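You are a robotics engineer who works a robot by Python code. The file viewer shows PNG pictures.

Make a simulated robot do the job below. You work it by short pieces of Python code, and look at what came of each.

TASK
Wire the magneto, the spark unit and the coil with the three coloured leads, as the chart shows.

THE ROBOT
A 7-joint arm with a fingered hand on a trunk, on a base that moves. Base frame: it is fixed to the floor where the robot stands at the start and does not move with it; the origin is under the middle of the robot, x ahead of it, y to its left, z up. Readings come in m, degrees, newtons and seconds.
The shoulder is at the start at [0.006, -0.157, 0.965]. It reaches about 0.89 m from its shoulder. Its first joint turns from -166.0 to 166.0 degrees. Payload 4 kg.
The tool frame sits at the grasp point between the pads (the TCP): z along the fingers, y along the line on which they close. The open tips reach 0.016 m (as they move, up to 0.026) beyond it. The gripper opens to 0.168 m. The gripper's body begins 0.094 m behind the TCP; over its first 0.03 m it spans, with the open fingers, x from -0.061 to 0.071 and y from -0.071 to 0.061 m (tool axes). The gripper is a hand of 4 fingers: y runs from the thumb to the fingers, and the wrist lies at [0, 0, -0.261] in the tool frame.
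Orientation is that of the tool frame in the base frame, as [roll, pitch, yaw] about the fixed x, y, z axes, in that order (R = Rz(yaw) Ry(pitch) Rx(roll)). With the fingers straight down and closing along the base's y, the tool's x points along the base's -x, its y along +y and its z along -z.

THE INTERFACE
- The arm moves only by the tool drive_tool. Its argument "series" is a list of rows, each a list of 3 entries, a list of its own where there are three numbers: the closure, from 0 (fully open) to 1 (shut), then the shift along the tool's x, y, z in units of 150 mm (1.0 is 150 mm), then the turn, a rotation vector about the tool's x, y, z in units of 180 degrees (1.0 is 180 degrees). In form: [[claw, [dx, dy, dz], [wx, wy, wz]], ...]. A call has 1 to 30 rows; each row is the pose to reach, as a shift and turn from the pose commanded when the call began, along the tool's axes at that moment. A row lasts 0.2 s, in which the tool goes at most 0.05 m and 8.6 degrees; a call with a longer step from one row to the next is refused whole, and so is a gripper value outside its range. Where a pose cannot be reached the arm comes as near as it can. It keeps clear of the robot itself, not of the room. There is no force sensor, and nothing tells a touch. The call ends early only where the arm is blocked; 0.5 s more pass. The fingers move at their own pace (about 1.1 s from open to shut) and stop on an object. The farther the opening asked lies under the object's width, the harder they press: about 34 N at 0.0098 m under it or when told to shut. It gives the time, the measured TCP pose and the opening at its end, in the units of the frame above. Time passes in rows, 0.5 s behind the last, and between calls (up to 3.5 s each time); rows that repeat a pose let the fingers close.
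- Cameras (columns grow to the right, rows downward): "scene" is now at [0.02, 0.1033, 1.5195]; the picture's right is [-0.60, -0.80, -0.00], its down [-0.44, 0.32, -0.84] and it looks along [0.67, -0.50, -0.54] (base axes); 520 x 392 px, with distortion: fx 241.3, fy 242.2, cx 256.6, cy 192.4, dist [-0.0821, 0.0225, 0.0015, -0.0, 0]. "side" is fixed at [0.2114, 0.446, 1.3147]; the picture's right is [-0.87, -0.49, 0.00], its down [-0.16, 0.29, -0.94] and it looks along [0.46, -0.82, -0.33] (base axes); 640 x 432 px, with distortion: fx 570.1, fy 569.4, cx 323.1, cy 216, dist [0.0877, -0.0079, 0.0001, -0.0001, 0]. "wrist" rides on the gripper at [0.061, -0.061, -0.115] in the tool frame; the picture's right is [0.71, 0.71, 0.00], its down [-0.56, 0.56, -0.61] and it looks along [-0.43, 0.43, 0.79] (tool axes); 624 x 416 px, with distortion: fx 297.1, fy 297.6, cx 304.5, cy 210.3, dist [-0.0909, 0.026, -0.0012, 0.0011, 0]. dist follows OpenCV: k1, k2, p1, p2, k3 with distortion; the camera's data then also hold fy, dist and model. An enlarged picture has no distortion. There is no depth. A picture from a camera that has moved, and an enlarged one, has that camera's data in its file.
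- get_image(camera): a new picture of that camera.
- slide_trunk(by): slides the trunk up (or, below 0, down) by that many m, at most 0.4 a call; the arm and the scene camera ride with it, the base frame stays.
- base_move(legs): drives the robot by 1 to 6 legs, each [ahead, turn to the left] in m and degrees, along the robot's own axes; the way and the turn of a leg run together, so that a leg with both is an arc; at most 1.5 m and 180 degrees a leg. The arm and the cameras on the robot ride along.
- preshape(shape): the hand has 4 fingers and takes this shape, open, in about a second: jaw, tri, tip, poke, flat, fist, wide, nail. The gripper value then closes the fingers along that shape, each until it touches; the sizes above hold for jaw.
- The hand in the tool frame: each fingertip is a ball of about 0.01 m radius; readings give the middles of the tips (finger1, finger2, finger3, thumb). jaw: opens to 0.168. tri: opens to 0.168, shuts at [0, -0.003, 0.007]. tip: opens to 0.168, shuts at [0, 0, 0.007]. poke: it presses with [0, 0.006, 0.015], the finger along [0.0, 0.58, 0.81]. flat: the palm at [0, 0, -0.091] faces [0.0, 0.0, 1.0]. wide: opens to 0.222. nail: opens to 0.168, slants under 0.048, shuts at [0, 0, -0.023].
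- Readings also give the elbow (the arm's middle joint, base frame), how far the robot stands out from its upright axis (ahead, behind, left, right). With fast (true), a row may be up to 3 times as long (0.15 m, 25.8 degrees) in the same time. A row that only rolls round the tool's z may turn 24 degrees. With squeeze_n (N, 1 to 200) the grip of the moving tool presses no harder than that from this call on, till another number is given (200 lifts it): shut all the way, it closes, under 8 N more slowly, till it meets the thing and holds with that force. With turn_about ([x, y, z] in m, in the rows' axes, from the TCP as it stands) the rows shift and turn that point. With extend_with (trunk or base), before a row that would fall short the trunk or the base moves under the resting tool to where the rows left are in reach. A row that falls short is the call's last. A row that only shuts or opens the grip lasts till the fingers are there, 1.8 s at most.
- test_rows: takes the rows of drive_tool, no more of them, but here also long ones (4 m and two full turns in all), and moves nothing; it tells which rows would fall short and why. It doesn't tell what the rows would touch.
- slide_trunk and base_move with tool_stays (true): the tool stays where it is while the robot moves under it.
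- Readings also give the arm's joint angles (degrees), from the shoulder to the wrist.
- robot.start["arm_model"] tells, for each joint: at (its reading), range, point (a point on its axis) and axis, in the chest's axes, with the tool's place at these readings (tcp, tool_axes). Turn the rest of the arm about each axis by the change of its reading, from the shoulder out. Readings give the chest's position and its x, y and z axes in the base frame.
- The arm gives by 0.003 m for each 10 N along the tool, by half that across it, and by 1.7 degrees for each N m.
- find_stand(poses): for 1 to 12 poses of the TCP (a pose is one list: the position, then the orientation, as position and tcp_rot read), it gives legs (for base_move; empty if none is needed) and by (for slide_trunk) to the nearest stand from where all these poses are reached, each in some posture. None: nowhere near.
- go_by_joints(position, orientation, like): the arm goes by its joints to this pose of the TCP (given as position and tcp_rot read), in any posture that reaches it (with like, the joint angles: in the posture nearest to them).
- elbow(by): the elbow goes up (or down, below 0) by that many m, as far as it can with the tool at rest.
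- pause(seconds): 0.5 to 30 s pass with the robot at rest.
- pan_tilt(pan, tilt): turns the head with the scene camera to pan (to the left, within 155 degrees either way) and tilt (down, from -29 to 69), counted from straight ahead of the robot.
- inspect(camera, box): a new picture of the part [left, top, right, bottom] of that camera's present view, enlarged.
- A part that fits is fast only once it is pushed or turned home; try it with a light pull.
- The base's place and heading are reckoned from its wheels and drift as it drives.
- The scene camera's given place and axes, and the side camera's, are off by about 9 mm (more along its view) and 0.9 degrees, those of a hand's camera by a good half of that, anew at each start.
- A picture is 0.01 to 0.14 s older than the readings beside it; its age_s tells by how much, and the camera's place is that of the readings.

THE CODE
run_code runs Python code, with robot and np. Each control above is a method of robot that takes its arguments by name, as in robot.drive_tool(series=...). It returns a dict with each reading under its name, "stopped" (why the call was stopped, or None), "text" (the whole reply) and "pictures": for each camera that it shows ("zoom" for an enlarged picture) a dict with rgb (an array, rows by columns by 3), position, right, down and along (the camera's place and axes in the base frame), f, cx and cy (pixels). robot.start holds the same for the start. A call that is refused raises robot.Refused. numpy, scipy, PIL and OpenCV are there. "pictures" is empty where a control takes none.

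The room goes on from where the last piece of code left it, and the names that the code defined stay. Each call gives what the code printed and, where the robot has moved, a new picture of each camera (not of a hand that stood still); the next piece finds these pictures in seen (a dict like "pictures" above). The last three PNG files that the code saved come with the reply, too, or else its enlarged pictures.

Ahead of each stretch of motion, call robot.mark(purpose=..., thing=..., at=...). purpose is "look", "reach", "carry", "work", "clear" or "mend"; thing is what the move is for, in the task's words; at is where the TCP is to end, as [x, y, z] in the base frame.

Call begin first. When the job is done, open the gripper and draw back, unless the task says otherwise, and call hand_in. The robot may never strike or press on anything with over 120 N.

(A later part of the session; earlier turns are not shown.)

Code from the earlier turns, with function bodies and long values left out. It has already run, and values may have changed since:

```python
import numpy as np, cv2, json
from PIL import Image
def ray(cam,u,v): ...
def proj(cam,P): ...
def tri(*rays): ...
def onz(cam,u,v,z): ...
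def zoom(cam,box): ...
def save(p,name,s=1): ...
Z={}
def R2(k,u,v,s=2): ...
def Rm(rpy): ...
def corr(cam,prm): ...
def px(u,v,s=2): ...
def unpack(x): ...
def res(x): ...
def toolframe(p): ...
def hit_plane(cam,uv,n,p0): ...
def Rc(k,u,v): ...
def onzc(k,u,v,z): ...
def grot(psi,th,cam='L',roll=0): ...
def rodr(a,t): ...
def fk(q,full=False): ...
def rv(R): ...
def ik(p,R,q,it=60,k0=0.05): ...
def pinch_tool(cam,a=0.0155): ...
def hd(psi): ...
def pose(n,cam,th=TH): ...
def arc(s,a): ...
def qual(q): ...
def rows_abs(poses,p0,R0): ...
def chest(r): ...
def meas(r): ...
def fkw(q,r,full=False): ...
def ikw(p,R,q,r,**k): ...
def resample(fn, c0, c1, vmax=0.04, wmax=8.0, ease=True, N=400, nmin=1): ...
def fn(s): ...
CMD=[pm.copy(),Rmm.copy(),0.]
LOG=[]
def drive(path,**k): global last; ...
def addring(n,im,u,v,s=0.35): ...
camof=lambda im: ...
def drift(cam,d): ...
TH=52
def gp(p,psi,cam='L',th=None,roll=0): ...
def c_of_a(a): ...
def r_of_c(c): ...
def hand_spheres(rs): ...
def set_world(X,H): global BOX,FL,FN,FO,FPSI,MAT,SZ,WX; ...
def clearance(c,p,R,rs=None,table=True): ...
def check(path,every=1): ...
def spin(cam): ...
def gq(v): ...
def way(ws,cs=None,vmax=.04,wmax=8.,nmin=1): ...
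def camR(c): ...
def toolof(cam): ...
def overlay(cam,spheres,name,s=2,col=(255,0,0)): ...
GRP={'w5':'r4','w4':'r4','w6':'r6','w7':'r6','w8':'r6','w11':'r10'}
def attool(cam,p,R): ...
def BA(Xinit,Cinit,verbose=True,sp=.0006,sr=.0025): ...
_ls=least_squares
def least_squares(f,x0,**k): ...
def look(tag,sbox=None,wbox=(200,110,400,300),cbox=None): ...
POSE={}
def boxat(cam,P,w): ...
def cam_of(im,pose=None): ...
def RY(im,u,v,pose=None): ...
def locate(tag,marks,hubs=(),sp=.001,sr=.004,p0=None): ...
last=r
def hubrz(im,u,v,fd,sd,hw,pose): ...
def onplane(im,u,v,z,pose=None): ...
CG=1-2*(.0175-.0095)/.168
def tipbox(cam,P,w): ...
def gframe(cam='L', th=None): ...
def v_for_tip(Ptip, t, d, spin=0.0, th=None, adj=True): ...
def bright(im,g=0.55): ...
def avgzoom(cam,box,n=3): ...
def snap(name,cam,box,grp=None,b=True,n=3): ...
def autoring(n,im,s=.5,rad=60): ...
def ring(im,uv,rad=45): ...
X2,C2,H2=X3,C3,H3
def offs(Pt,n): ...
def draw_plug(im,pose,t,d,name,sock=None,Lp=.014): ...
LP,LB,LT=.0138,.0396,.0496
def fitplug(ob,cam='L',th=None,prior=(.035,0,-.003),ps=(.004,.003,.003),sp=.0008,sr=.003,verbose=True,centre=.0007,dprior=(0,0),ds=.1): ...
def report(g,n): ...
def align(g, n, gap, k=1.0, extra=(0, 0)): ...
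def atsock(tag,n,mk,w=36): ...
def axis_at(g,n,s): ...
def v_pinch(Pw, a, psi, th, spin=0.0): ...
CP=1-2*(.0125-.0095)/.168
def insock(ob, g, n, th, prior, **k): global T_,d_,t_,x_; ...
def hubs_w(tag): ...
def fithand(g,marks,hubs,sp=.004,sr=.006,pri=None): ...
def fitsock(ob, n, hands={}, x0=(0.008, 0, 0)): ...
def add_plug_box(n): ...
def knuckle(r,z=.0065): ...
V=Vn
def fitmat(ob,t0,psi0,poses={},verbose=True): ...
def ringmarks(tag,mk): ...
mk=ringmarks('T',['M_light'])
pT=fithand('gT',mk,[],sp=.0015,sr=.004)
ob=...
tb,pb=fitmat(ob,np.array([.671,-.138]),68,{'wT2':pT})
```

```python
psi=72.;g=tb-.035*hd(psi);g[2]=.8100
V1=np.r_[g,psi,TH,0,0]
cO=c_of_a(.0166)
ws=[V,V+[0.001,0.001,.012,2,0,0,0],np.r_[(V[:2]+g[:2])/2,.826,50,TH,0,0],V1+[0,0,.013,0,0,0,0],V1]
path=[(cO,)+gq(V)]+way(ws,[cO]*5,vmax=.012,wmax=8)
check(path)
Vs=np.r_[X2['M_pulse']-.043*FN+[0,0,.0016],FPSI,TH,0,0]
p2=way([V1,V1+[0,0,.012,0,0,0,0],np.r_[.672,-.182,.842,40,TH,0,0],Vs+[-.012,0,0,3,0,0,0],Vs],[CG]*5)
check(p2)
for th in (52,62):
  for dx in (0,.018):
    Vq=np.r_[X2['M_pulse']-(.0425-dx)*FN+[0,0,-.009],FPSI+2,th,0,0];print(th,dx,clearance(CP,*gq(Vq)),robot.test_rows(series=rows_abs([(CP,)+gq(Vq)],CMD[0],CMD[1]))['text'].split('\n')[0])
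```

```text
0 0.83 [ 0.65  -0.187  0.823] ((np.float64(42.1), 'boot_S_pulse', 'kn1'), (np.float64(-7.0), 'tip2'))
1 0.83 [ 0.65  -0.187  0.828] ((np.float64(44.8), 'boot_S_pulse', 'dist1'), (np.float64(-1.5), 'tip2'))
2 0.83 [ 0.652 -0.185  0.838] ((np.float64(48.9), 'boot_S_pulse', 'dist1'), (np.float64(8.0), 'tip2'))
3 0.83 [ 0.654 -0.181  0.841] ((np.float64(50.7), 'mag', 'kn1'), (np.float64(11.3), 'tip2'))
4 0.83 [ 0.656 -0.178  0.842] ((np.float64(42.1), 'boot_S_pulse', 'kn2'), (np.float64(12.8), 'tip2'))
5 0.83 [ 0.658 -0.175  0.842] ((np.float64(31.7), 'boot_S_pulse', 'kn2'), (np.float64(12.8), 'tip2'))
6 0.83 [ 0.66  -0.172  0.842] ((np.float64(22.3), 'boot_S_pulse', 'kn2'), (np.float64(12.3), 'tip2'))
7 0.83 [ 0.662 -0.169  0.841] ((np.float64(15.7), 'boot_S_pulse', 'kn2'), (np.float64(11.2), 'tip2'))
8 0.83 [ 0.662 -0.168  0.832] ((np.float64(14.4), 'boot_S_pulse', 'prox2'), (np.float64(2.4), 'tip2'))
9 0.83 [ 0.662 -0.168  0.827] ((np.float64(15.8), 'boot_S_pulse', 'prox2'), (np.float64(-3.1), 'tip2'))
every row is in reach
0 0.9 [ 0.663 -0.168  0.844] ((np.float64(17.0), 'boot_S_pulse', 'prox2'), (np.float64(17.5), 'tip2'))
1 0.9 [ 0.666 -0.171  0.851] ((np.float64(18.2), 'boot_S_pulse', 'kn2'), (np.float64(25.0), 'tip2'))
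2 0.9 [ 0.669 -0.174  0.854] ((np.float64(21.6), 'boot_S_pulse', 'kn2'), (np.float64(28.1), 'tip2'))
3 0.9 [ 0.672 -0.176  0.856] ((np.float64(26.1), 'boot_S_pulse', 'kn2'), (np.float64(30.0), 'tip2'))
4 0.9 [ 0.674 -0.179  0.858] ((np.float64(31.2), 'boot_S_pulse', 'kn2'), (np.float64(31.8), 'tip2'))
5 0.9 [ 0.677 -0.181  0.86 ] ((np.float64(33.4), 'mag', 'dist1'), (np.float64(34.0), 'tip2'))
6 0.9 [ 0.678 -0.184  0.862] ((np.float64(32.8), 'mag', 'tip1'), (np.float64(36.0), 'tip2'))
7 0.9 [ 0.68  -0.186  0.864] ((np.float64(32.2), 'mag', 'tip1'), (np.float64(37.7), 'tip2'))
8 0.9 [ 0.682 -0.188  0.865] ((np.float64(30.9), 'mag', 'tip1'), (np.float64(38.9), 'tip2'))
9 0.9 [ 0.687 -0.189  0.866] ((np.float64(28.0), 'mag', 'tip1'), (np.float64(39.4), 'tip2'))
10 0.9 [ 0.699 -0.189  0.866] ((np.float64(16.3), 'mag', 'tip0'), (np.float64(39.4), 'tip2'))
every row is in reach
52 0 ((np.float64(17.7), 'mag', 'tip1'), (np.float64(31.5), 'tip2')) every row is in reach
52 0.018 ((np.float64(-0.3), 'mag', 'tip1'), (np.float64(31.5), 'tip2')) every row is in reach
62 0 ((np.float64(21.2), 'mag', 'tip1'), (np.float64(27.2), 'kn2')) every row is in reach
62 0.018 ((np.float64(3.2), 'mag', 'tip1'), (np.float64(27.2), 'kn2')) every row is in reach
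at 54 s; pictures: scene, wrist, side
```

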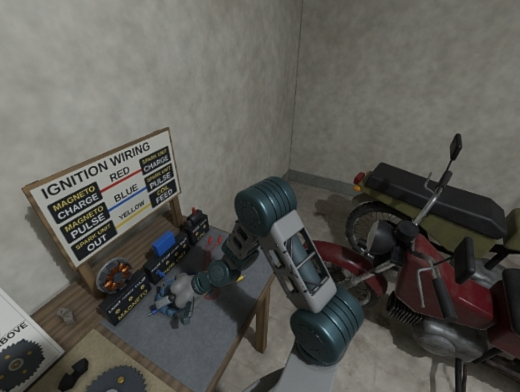

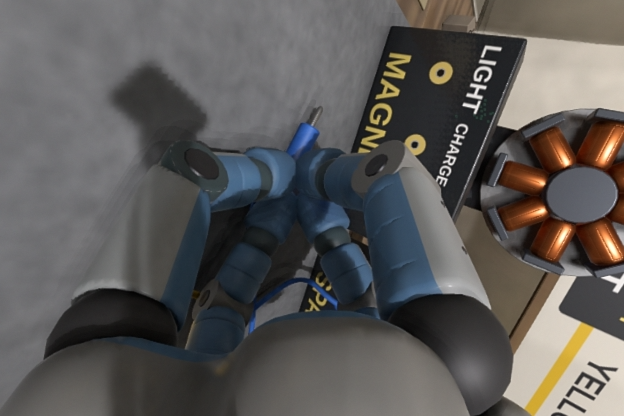

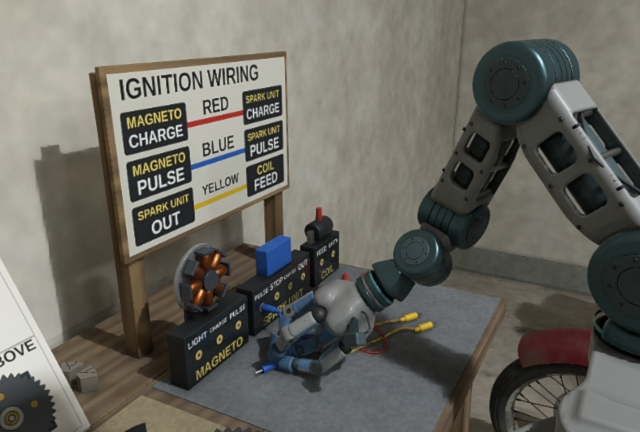

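```python
psi=71.;g=tb-.035*hd(72);g[2]=.8100
V1=np.r_[g,psi,TH,0,0]
robot.mark(purpose='reach',thing='second plug of the blue lead',at=list(map(float,gq(V1)[0])))
Va=V+[0.0005,0.0005,.0135,0,0,0,0]
path=[(.94,)+gq(V+[0,0,.002,0,0,0,0]),(.89,)+gq(V+[0,0,.007,0,0,0,0]),(cO,)+gq(Va)]
path+=way([Va,np.r_[(V[:2]+g[:2])/2,.826,50,TH,0,0],V1+[0,0,.013,0,0,0,0],V1+[0,0,.004,0,0,0,0]],[cO]*4,vmax=.012,wmax=8)
drive(path,squeeze_n=2);V=V1+[0,0,.004,0,0,0,0]
mk=ringmarks('U',['M_light'])
snap('sU','side',boxat('side',np.array([.665,-.16,.81]),44))
snap('cU','scene',boxat('scene',np.array([.665,-.16,.81]),36))
snap('wU','wrist',[215,140,335,220],'gU')
```

```text
t 56.5 pos [ 0.6604 -0.167   0.8322] err mm [-2.   1.   1.7] deg [-0.2  -0.01 -0.1 ] w 0.0279 q [54.7, -52.9, 50.4, 96.7, -59.5, 25.3, -21.9] chest z 1.0434
tips [[0.0226, 0.0002, 0.0071], [0.0003, 0.023, 0.0066], [-0.0241, 0.0003, 0.007], [0.0001, -0.0236, 0.0069]]
none M_light wUm0
at 57 s; pictures: scene, wrist, side, sU.png, cU.png, wU.png
```

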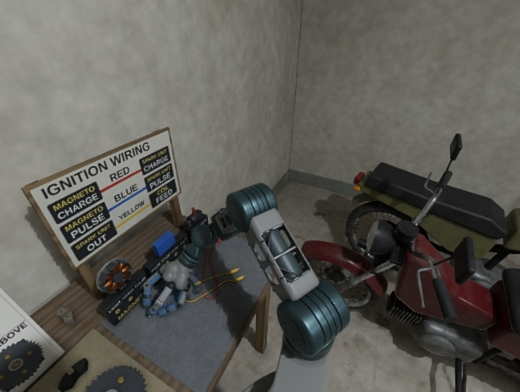

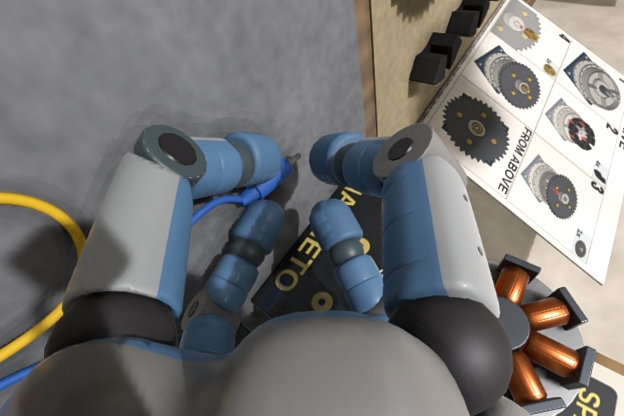

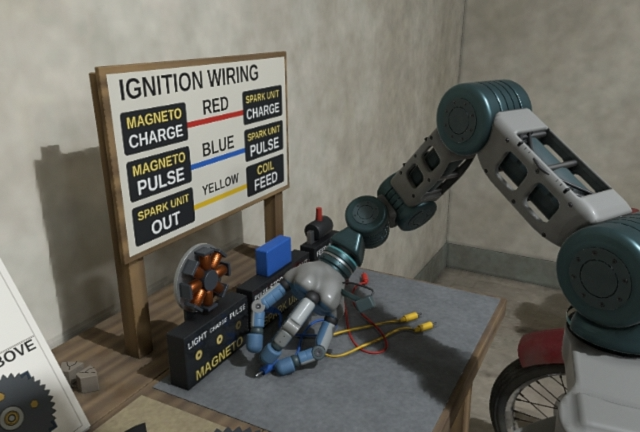

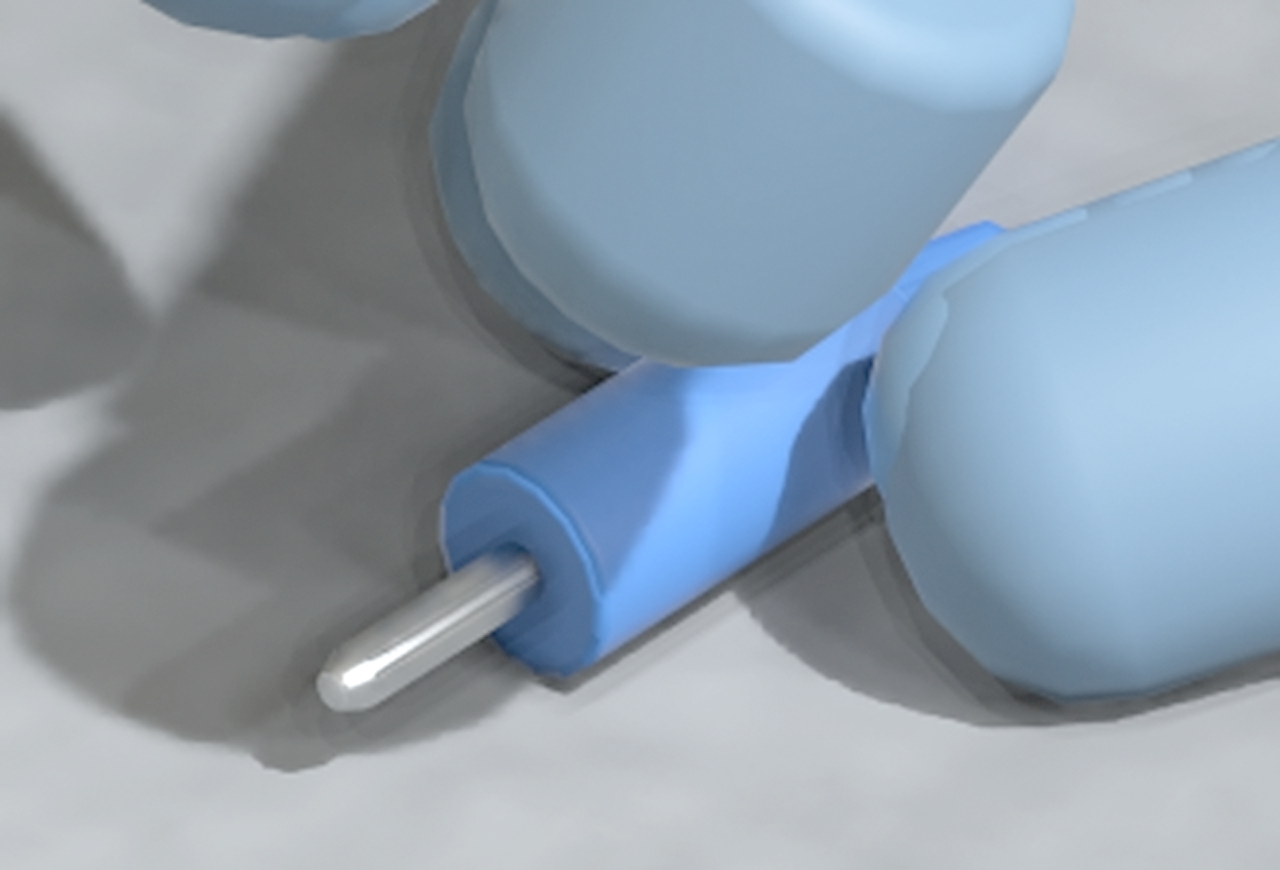

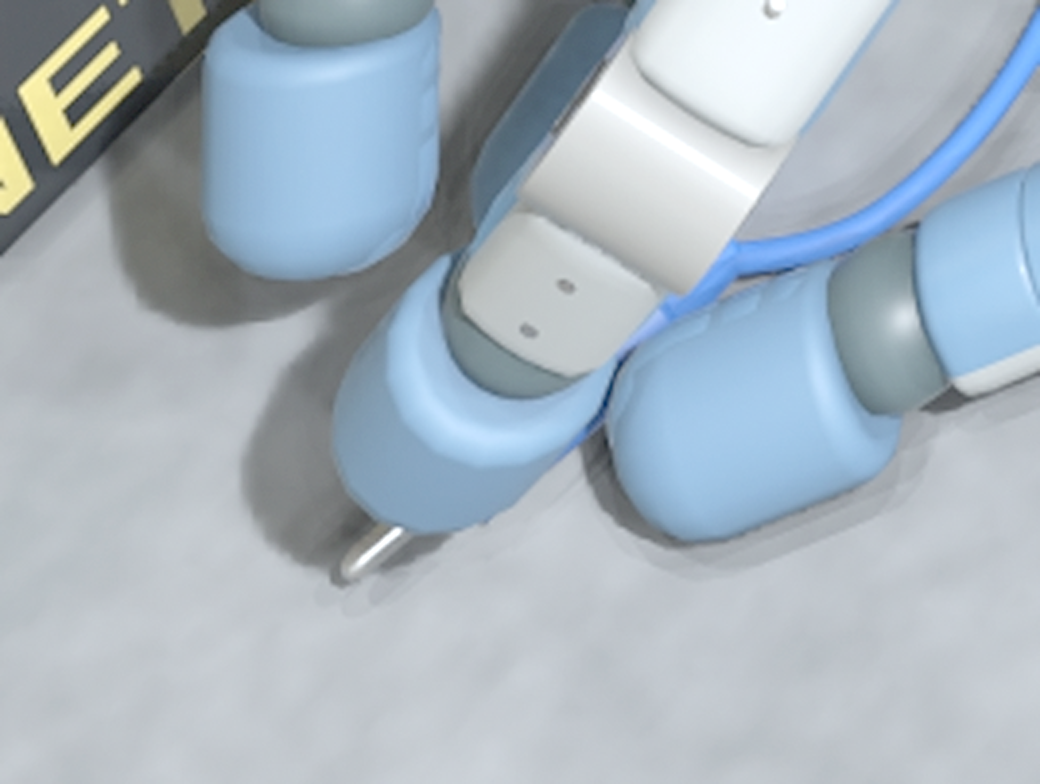

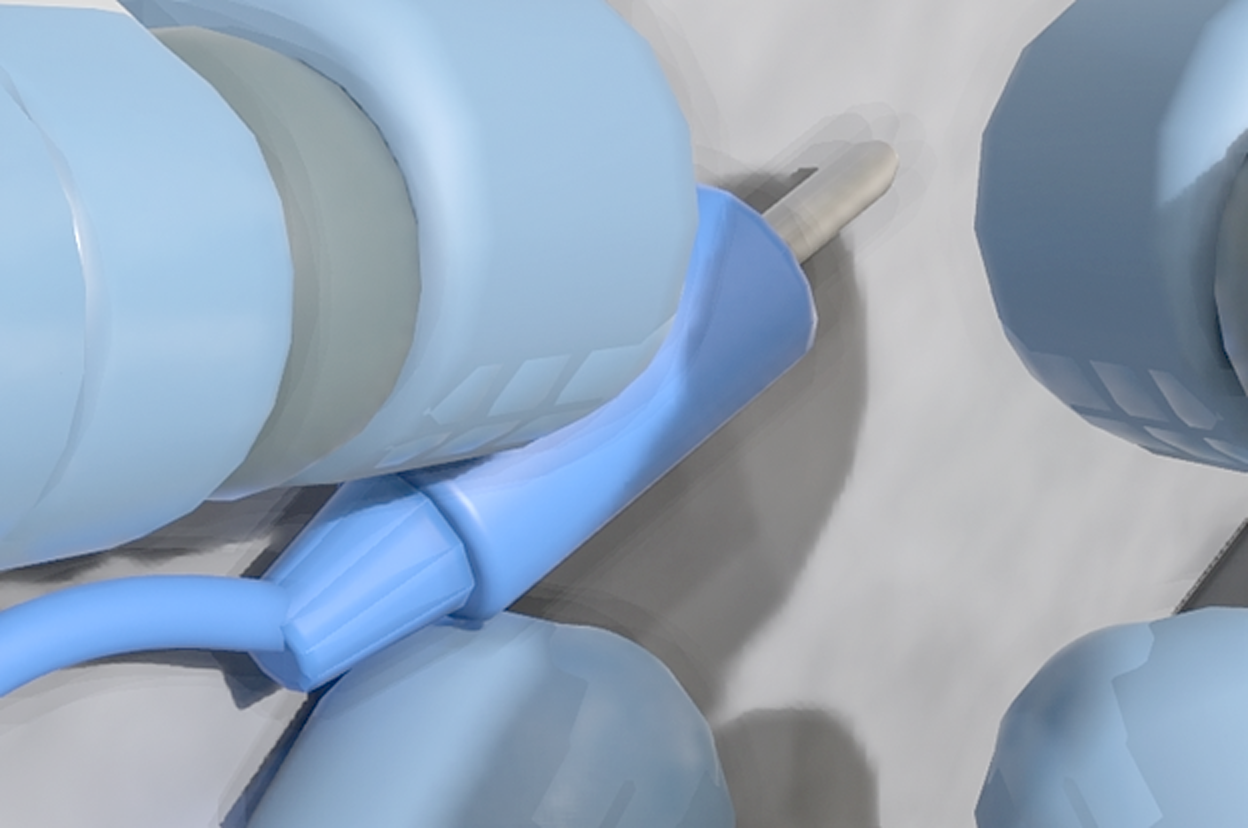

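```python
ob=[('sU','tip',330,690,.5),('sU','front',522,567,.5),('sU','edge',485,461,.3),('sU','edge',640,361,.3),('sU','edge',592,667,.3),('sU','edge',870,486,.3),
('cU','tip',345,574,.7),
('wU','tip',890,153,.7),('wU','edge',808,352,.3),('wU','edge',503,611,.3),('wU','back',283,650,.8)]
tb,pb=fitmat(ob,np.array([.667,-.135]),80)
fitmat(ob[:7],np.array([.667,-.135]),80);fitmat(ob[7:],np.array([.667,-.135]),80)
p,R=CMD[0],CMD[1]
tips=np.array(last['fingertips'])@R.T+p
print(tips, V)
for t in tips[2:]:
    e=t-tb;print('along',e@hd(pb),'left',e@hd(pb+90),'z',t[2])
print(robot.get_image(camera='wrist')['text'])
```

```text
tip [ 0.6672 -0.1355  0.8084] +- [0.5 0.4 0.5] psi,pitch [79.8 -0.3] +- [1.3 1.2] res [ 0.2  0.4  0.2  0.4 -0.6 -0.3  0.  -0.1 -0.1 -0.3 -0.3  0.3  0.   0.  -0.   0.5 -0.  -0.1]
tip [ 0.6671 -0.1355  0.8084] +- [0.8 0.7 0.8] psi,pitch [80.  -0.1] +- [1.9 1.7] res [ 0.3  0.3  0.2  0.4 -0.5 -0.2 -0.  -0.2 -0.2 -0.2 -0.  -0. ]
tip [ 0.6674 -0.1355  0.8083] +- [0.9 0.7 0.8] psi,pitch [79.7 -0.3] +- [1.6 1.4] res [-0.2  0.2 -0.2 -0.2 -0.1  0.4 -0.1 -0.1]
[[ 0.6525 -0.1481  0.8389]
 [ 0.6826 -0.1587  0.8394]
 [ 0.6771 -0.1781  0.813 ]
 [ 0.645  -0.167   0.8132]] [ 0.6611 -0.1718  0.814  71.     52.      0.      0.    ]
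along -0.04020315214896823 left -0.01728316214599052 z 0.8129526222898514
along -0.03493300903662698 left 0.016317928236043718 z 0.813181350761641
taken
at 57 s; pictures: none, as the robot has not moved
```

```python
g=tb-.0345*hd(pb);g[2]=.8095
V1=np.r_[g,78,TH,0,0]
path=way([V,V1],[cO]*2,vmax=.003,wmax=4,nmin=2)
check(path)
if clearance(*path[-1])[0][0]>5:
    robot.mark(purpose='reach',thing='second plug of the blue lead',at=list(map(float,gq(V1)[0])))
    drive(path+[path[-1]]+[(CG,)+gq(V1)]*6,squeeze_n=2);V=V1
    robot.mark(purpose='carry',thing='blue lead to magneto PULSE',at=list(map(float,gq(Vs)[0])))
    V2=V1+[0,0,.012,0,0,0,0]
    drive(way([V1,V2],[CG]*2,vmax=.004,nmin=4));V=V2
    POSE['gV']=(CMD[0].copy(),CMD[1].copy(),last)
    snap('sV','side',boxat('side',np.array([.665,-.16,.822]),44))
    snap('wV','wrist',[215,140,335,220],'gV')
```

```text
0 0.83 [ 0.662 -0.167  0.829] ((np.float64(14.2), 'boot_S_pulse', 'prox2'), (np.float64(-0.2), 'tip2'))
1 0.83 [ 0.662 -0.166  0.827] ((np.float64(11.7), 'boot_S_pulse', 'prox2'), (np.float64(-2.4), 'tip2'))
2 0.83 [ 0.662 -0.166  0.826] ((np.float64(10.9), 'boot_S_pulse', 'prox2'), (np.float64(-3.6), 'tip2'))
every row is in reach
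t 58.8 pos [ 0.6616 -0.1659  0.8263] err mm [-0.4 -0.4  0.3] deg [ 0.06 -0.   -0.01] w 0.0202 q [50.8, -48.6, 54.5, 90.0, -63.4, 31.9, -22.6] chest z 1.0434
tips [[0.0174, -0.0005, 0.0057], [0.0002, 0.0182, 0.0061], [-0.0188, 0.0002, 0.0063], [-0.0003, -0.018, 0.0052]]
t 60.2 pos [ 0.6627 -0.1639  0.8381] err mm [0.7 1.6 0.1] deg [ 0.06 -0.   -0.11] w 0.0203 q [50.6, -48.4, 52.9, 90.4, -64.2, 32.5, -21.1] chest z 1.0434
tips [[0.0174, -0.0005, 0.0057], [0.0002, 0.0182, 0.0061], [-0.0188, 0.0002, 0.0063], [0.0006, -0.019, 0.006]]
at 60 s; pictures: scene, wrist, side, sV.png, wV.png
```

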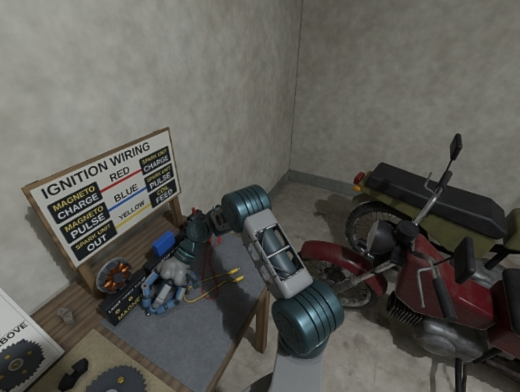

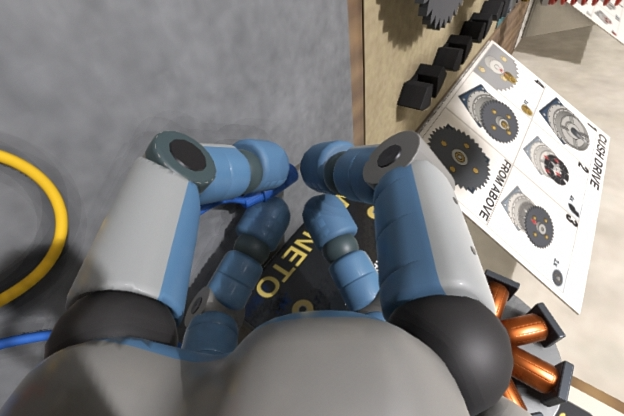

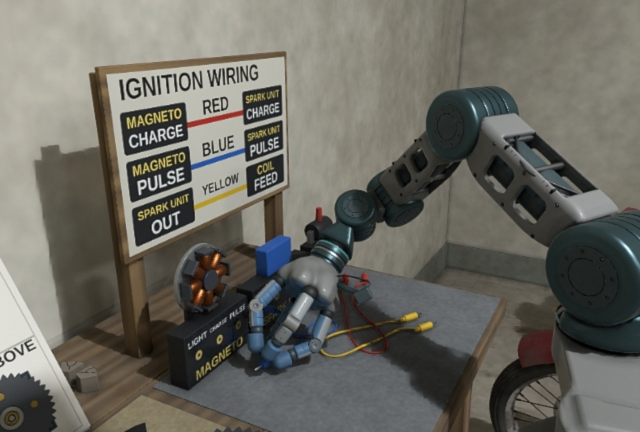

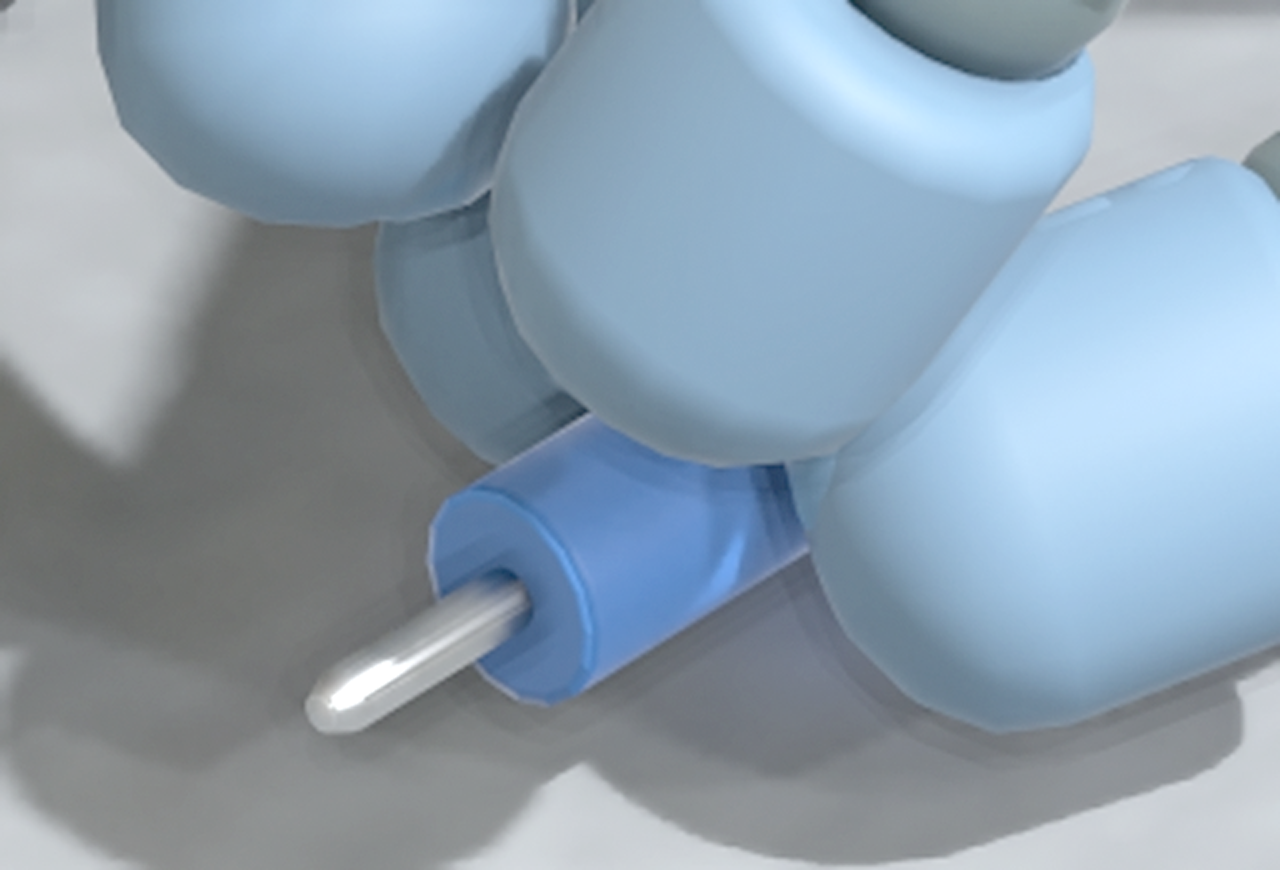

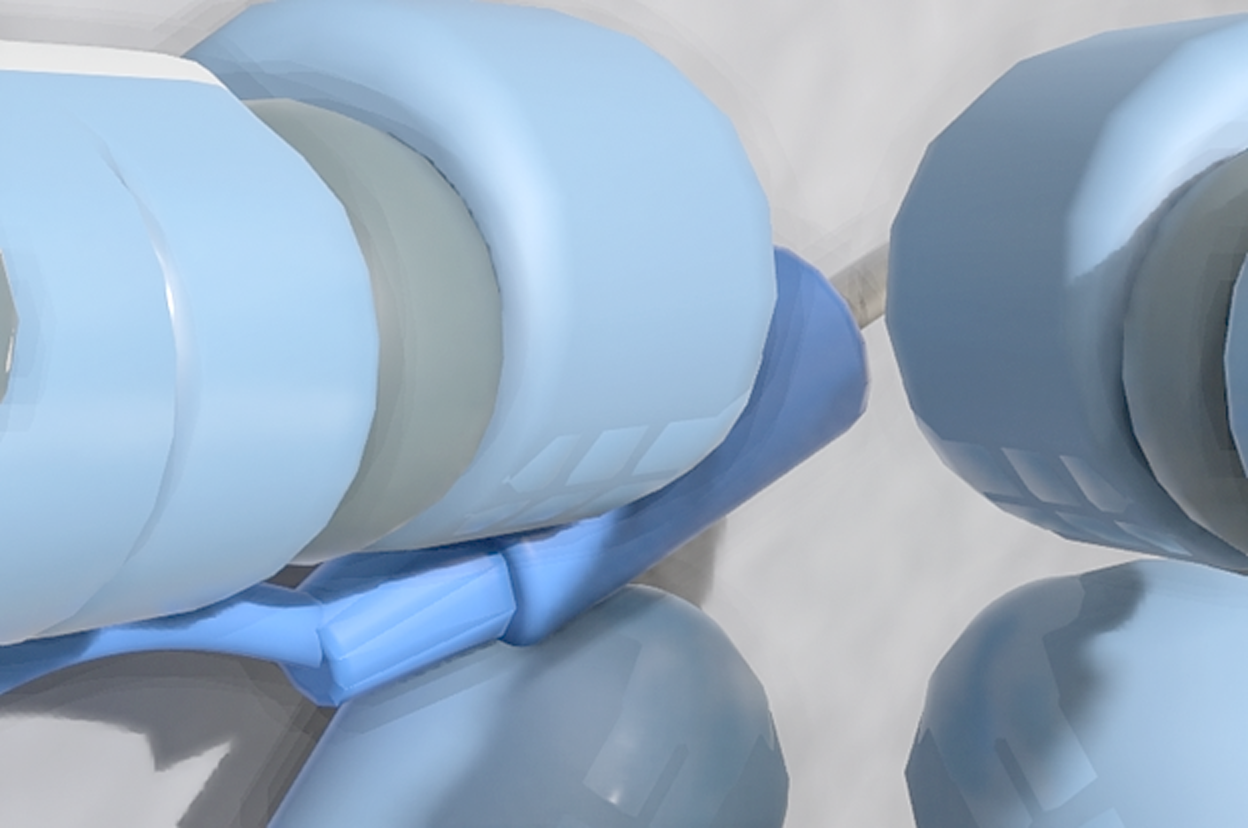

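```python
obV=[('gV','sV','tip',318,712,.5),('gV','sV','front',513,594,.5),('gV','sV','edge',478,485,.3),('gV','sV','edge',590,416,.3),('gV','sV','edge',582,692,.3),('gV','sV','edge',805,550,.3),
('gV','wV','edge',862,415,.2),('gV','wV','edge',640,573,.2),('gV','wV','pin',832,278,.2),('gV','wV','pin',862,328,.2),('gV','wV','pin',886,244,.2),('gV','wV','frim',830,283,.3),('gV','wV','frim',866,370,.3),('gV','wV','frim',780,246,.3),('gV','wV','back',315,660,1.)]
t_,d_,T_,x_=fitplug(obV,prior=(.035,0,-.002))
Vs=v_for_tip(X2['M_pulse']-.008*FN,t_,d_);print(Vs)
draw_plug('wV',T_['gV'],t_,d_,'d1.png')
```

```text
tip fwd/left/up mm [36.34  1.18 -1.69] +- [0.5  0.6  0.66] yaw,pitch [1.5 0.4] +- [1.4 1.5]
gV dev [-0.42 -0.28 -0.1 ] [-0.01  0.01  0.01]
res [-0.   0.3 -0.1  0.3 -0.7 -0.4 -0.  -0.7 -1.2  0.1 -0.9 -0.6 -1.   0.3 -0.3  0.3 -0.3  0.5]
[ 0.6937 -0.1898  0.8494 -0.3142 51.6044  0.      0.    ]
at 60 s; pictures: d1.png
```

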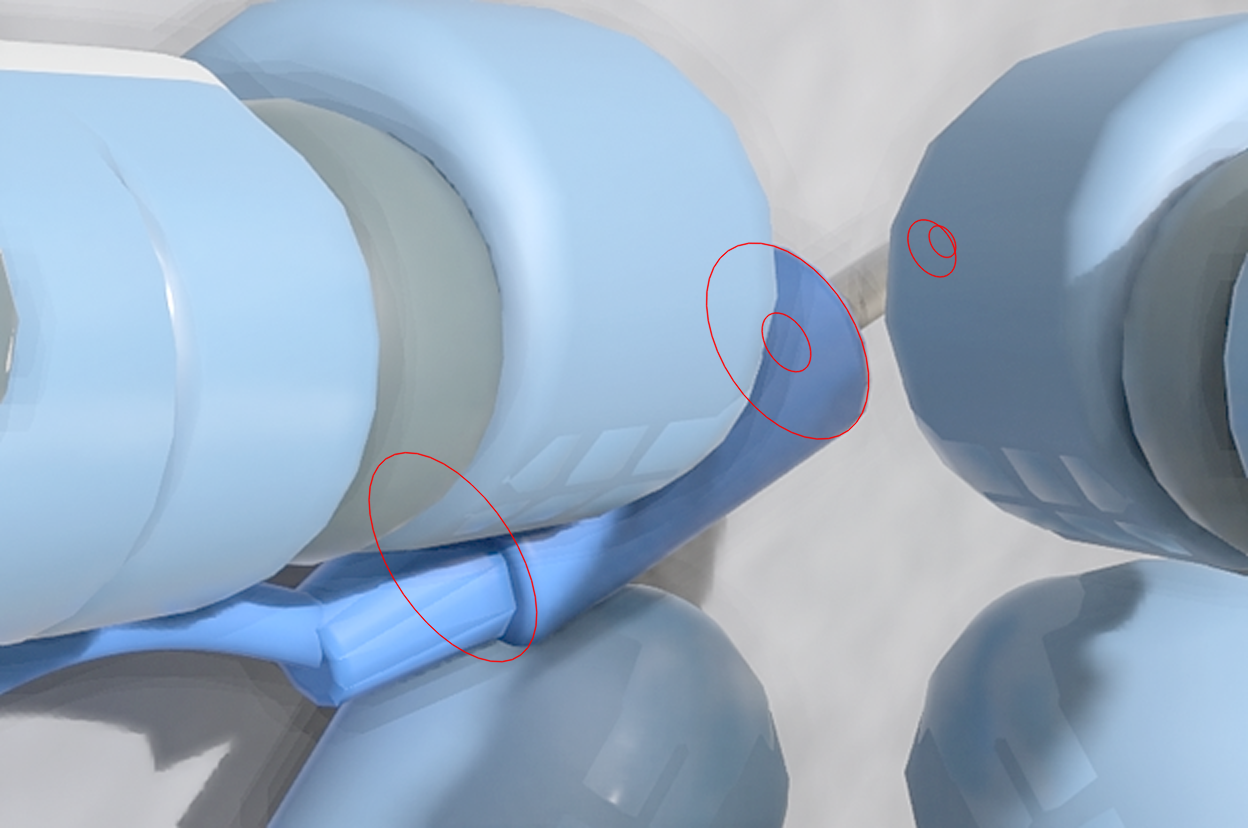

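```python
Vs=v_for_tip(X2['M_pulse']-.007*FN,t_,d_)
p2=way([V,np.r_[.668,-.178,.840,50,TH,0,0],Vs+[-.012,0.001,0,8,0,0,0],Vs],[CG]*4,vmax=.012,wmax=6.5)
check(p2,3)
r=robot.test_rows(series=rows_abs(p2,CMD[0],CMD[1]))
if 'every row is in reach' in r['text']:
    robot.mark(purpose='carry',thing='blue lead to magneto PULSE',at=list(map(float,gq(Vs)[0])))
    drive(p2);V=Vs
    mkW=atsock('W','M_pulse',['M_light','M_charge'])
```

```text
0 0.9 [ 0.663 -0.167  0.841] ((np.float64(13.0), 'boot_S_pulse', 'prox2'), (np.float64(14.3), 'tip2'))
3 0.9 [ 0.668 -0.173  0.853] ((np.float64(21.8), 'boot_S_pulse', 'kn2'), (np.float64(27.1), 'tip2'))
6 0.9 [ 0.674 -0.179  0.86 ] ((np.float64(35.1), 'boot_S_pulse', 'kn2'), (np.float64(34.0), 'tip2'))
9 0.9 [ 0.68  -0.185  0.865] ((np.float64(32.0), 'mag', 'tip1'), (np.float64(38.5), 'tip2'))
12 0.9 [ 0.694 -0.189  0.866] ((np.float64(21.5), 'mag', 'tip1'), (np.float64(39.7), 'tip2'))
13 0.9 [ 0.699 -0.19   0.866] ((np.float64(16.2), 'mag', 'tip0'), (np.float64(39.7), 'tip2'))
every row is in reach
t 63.5 pos [ 0.6989 -0.1882  0.8683] err mm [0.  1.6 2.4] deg [ 0.14 -0.43  0.26] w 0.0207 q [51.7, -90.7, 20.5, 136.1, 12.1, -27.2, 59.3] chest z 1.0416
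tips [[0.0166, 0.0003, 0.0044], [-0.0004, 0.0173, 0.0058], [-0.0188, 0.0002, 0.0063], [0.0001, -0.0186, 0.0058]]
Traceback (most recent call last):
  File "code75", line 8, in <module>
    mkW=atsock('W','M_pulse',['M_light','M_charge'])
  File "code50", line 19, in atsock
    Z[nm]=zoom('wrist',[u-52,v-35,u+52,v+35]);GRP[nm]='g'+tag;uv=autoring(m,nm,rad=130)
                                                                 ~~~~~~~~^^^^^^^^^^^^^^
  File "code47", line 4, in autoring
    uv=proj(cam_of(im),X2[n])[0];o=ring(Z[im],uv,rad)
                                   ~~~~^^^^^^^^^^^^^^
  File "code47", line 14, in ring
    m=ndi.binary_fill_holes(s4>0.45*np.percentile(s4[near],90));lab,n=ndi.label(m);k=lab[int(c[1]),int(c[0])]
                                    ~~~~~~~~~~~~~^^^^^^^^^^^^^
IndexError: index -1 is out of bounds for axis 0 with size 0
at 64 s; pictures: scene, wrist, side, 327_zoom.png
```

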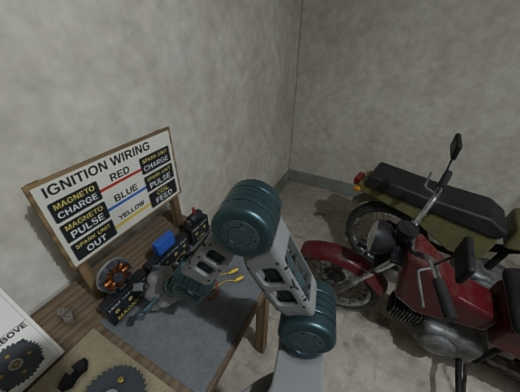

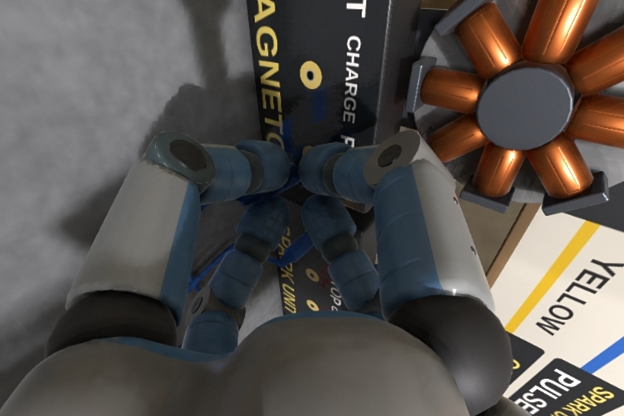

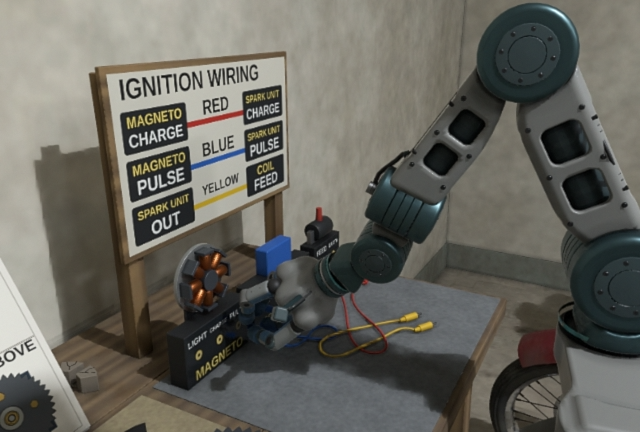

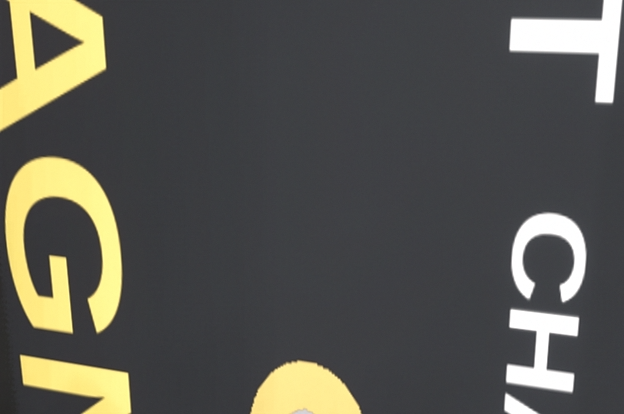

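```python
mkW=atsock('W','M_pulse',['M_charge','S_stop','S_charge'])
print(robot.test_rows(series=rows_abs([(CG,)+gq(V)],CMD[0],CMD[1]))['text'])
```

```text
M_charge wWm0 [612.8 399.7] off [ -5.5 -10.7] axes [60.3 83. ]
S_stop wWm1 [610.8 393.5] off [-6.2 -7.9] axes [24.3 49.2]
S_charge wWm2 [609.3 390.2] off [-6.8 -8.6] axes [19.2 42.6]
every row is in reach
fingertips at the last pose, as now bent (base frame): [[0.709, -0.177, 0.872], [0.71, -0.201, 0.872], [0.695, -0.201, 0.853], [0.694, -0.176, 0.854]]
at 65 s; pictures: scene, wrist, side, sW.png, wW.png
```

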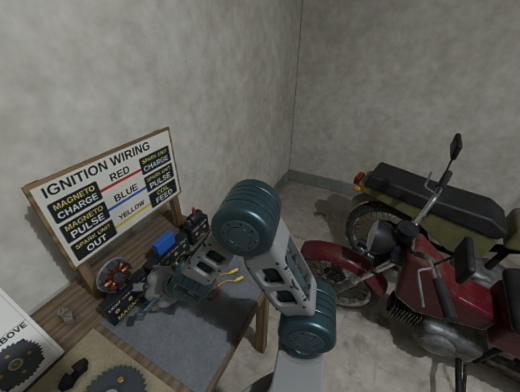

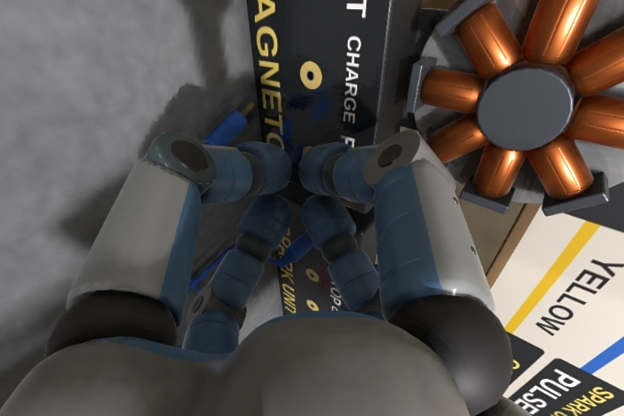

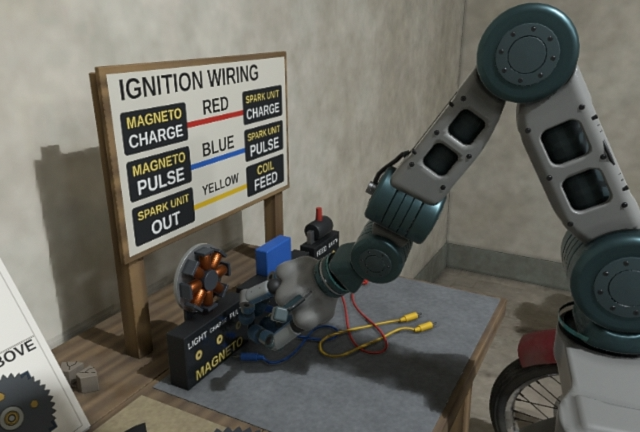

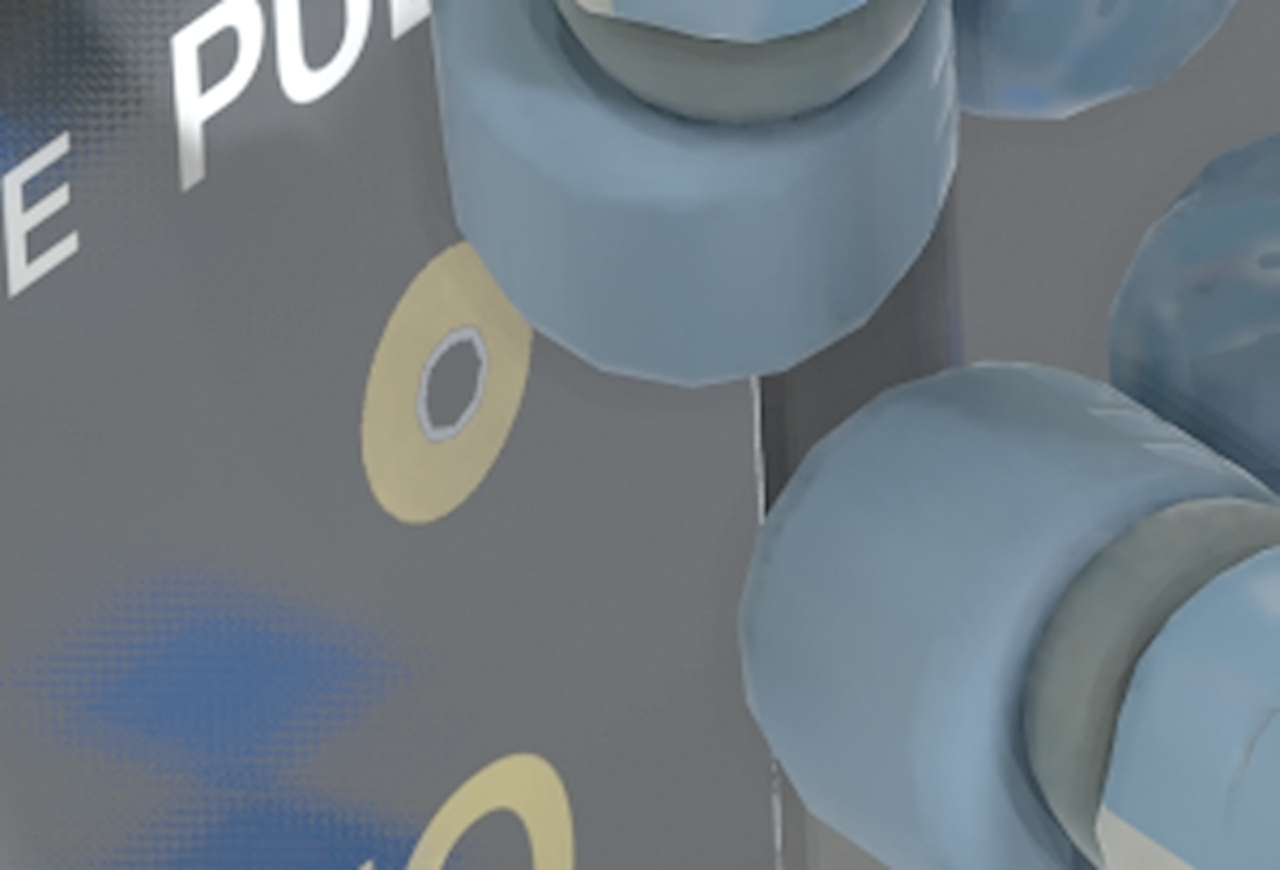

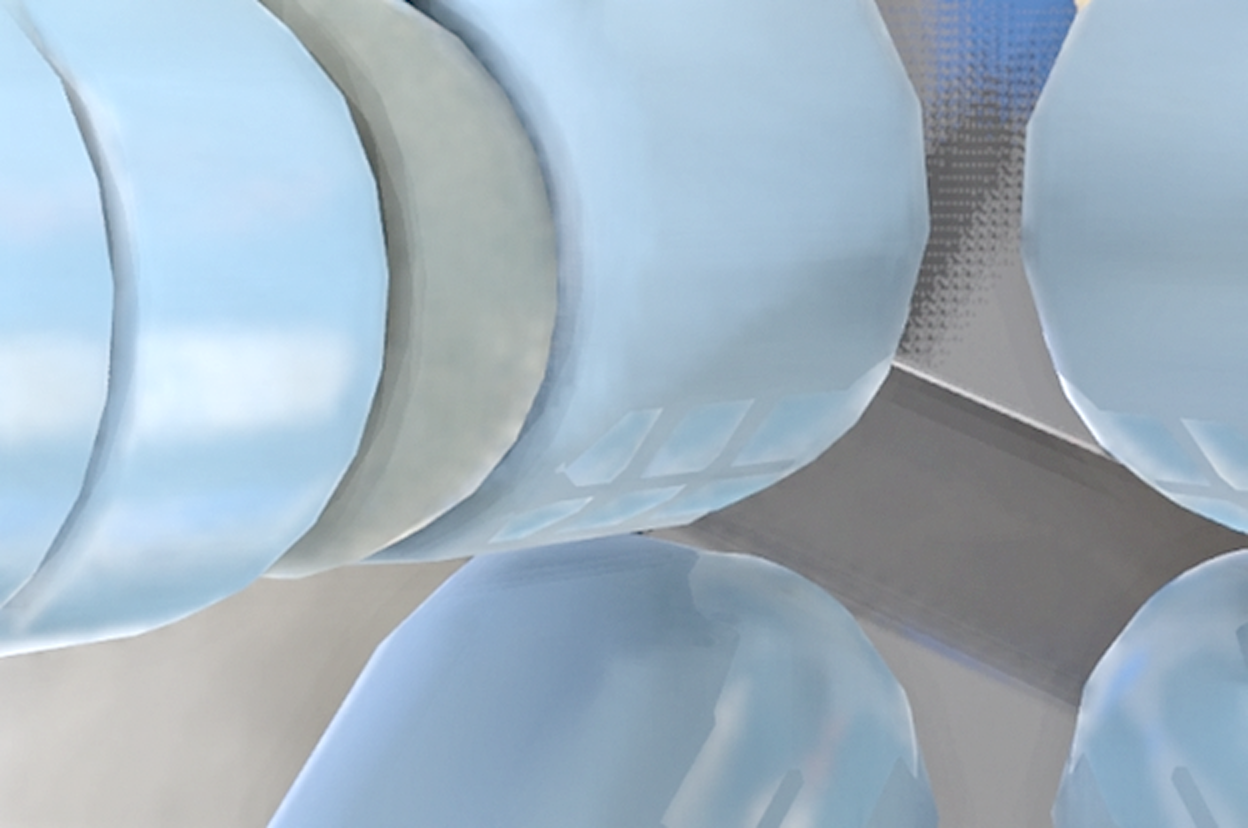

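```python
print(last['pictures'].keys(), LOG[-2]['pictures'].keys())
ims=[]
for r in (LOG[-3],LOG[-2],LOG[-1]):
    if 'wrist' in r['pictures']: ims.append(r['pictures']['wrist'])
ims.append(Z['wWf']);ims.append(Z['wUf'])
tiles=[cv2.resize(bright({'rgb':i['rgb'][140:230,205:335]}),None,fx=5,fy=5,interpolation=cv2.INTER_CUBIC) for i in ims]
while len(tiles)%2: tiles.append(np.zeros_like(tiles[0]))
Image.fromarray(np.vstack([np.hstack(tiles[i:i+2]) for i in range(0,len(tiles),2)])).save('cmp.png')
for r in LOG[-40:]: print(r['clock'],r['width'],r['fingertips'])
snap('sX','side',boxat('side',np.array([.70,-.19,.81]),70))
snap('wX','wrist',[170,80,290,160],'gW')
```

```text
dict_keys([]) dict_keys([])
13.8 0.0811 [[0.0488, 0.0003, 0.0056], [-0.0004, 0.0488, 0.0062], [-0.0494, 0.0001, 0.0066], [-0.0008, -0.0511, 0.0076]]
15.5 0.0373 [[0.0223, 0.0002, 0.0043], [-0.0001, 0.0242, 0.004], [-0.0234, -0.0001, 0.0034], [-0.0006, -0.0241, 0.0053]]
17.3 0.0352 [[0.027, 0.0004, 0.0059], [0.0001, 0.0278, 0.0065], [-0.026, 0.0006, 0.0057], [-0.0005, -0.026, 0.0059]]
18.1 0.0184 [[0.0192, 0.0002, 0.007], [0.0006, 0.019, 0.0066], [-0.0201, 0.0007, 0.0073], [0.0007, -0.0188, 0.0065]]
19.6 0.0037 [[0.009, 0.0003, 0.0088], [-0.0003, 0.0112, 0.0089], [-0.0154, 0.0002, 0.0075], [0.0002, -0.0151, 0.0061]]
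21.7 0.0311 [[0.025, -0.0002, 0.0075], [-0.0003, 0.0271, 0.0071], [-0.0244, 0.0007, 0.0058], [-0.0003, -0.0236, 0.0058]]
24.1 0.0087 [[0.0102, -0.0001, 0.0094], [-0.0001, 0.0076, 0.0087], [-0.0178, 0.0001, 0.0064], [0.0004, -0.0177, 0.0063]]
25.6 0.0014 [[0.01, 0.0006, 0.0087], [0.0, 0.01, 0.0093], [-0.0131, -0.0001, 0.0068], [-0.0004, -0.0127, 0.0072]]
27.3 0.0271 [[0.0224, 0.0004, 0.0072], [0.0, 0.023, 0.0075], [-0.0222, 0.0, 0.0062], [-0.0002, -0.0225, 0.0062]]
28.7 0.017 [[0.0137, 0.0001, 0.0056], [0.0006, 0.015, 0.0046], [-0.019, 0.0002, 0.0055], [0.0004, -0.0177, 0.0071]]
29.8 0.017 [[0.0137, 0.0001, 0.0056], [0.0006, 0.015, 0.0046], [-0.019, 0.0002, 0.0055], [0.0004, -0.0177, 0.0071]]
32.7 0.0169 [[0.0137, 0.0001, 0.0056], [0.0003, 0.014, 0.0049], [-0.019, 0.0002, 0.0055], [0.0004, -0.0177, 0.0071]]
33.9 0.0169 [[0.0141, 0.0, 0.0049], [0.0003, 0.014, 0.0049], [-0.019, 0.0002, 0.0055], [0.0004, -0.0177, 0.0071]]
35.4 0.0169 [[0.0132, -0.0002, 0.0047], [0.0003, 0.014, 0.0049], [-0.0173, -0.0006, 0.0064], [0.0004, -0.0177, 0.0071]]
37.4 0.0284 [[0.0224, -0.0001, 0.0067], [-0.0001, 0.0243, 0.0071], [-0.0232, 0.0001, 0.0066], [0.0003, -0.0236, 0.0064]]
40.1 0.014 [[0.009, 0.0007, 0.004], [0.0008, 0.0092, 0.0043], [-0.0153, -0.0003, 0.0052], [0.0004, -0.0141, 0.0051]]
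43.0 0.0141 [[0.009, 0.0007, 0.004], [0.0008, 0.0092, 0.0043], [-0.0153, -0.0003, 0.0052], [0.0004, -0.0141, 0.0051]]
44.2 0.0141 [[0.009, 0.0007, 0.004], [0.0008, 0.0092, 0.0043], [-0.0137, -0.0002, 0.0049], [0.0004, -0.0141, 0.0051]]
44.8 0.0141 [[0.009, 0.0007, 0.004], [0.0008, 0.0092, 0.0043], [-0.0137, -0.0002, 0.0049], [0.0004, -0.0141, 0.0051]]
45.8 0.014 [[0.009, 0.0007, 0.004], [0.0008, 0.0092, 0.0043], [-0.0137, -0.0002, 0.0049], [0.0004, -0.0141, 0.0051]]
48.5 0.0202 [[0.0187, -0.0002, 0.0071], [-0.0001, 0.0195, 0.0061], [-0.0191, 0.0004, 0.0063], [-0.0004, -0.0195, 0.005]]
50.5 0.0199 [[0.0187, -0.0002, 0.0071], [-0.0001, 0.0195, 0.0061], [-0.0191, 0.0004, 0.0063], [-0.0004, -0.0195, 0.005]]
52.3 0.0078 [[0.0121, -0.0001, 0.0063], [-0.0003, 0.0124, 0.0073], [-0.0124, 0.0001, 0.0064], [-0.0001, -0.0119, 0.0057]]
53.9 0.0075 [[0.0121, -0.0001, 0.0063], [-0.0003, 0.0124, 0.0073], [-0.0124, 0.0001, 0.0064], [-0.0001, -0.0119, 0.0057]]
56.5 0.0279 [[0.0226, 0.0002, 0.0071], [0.0003, 0.023, 0.0066], [-0.0241, 0.0003, 0.007], [0.0001, -0.0236, 0.0069]]
58.8 0.0202 [[0.0174, -0.0005, 0.0057], [0.0002, 0.0182, 0.0061], [-0.0188, 0.0002, 0.0063], [-0.0003, -0.018, 0.0052]]
60.2 0.0203 [[0.0174, -0.0005, 0.0057], [0.0002, 0.0182, 0.0061], [-0.0188, 0.0002, 0.0063], [0.0006, -0.019, 0.006]]
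63.5 0.0207 [[0.0166, 0.0003, 0.0044], [-0.0004, 0.0173, 0.0058], [-0.0188, 0.0002, 0.0063], [0.0001, -0.0186, 0.0058]]
at 65 s; pictures: cmp.png, sX.png, wX.png
```

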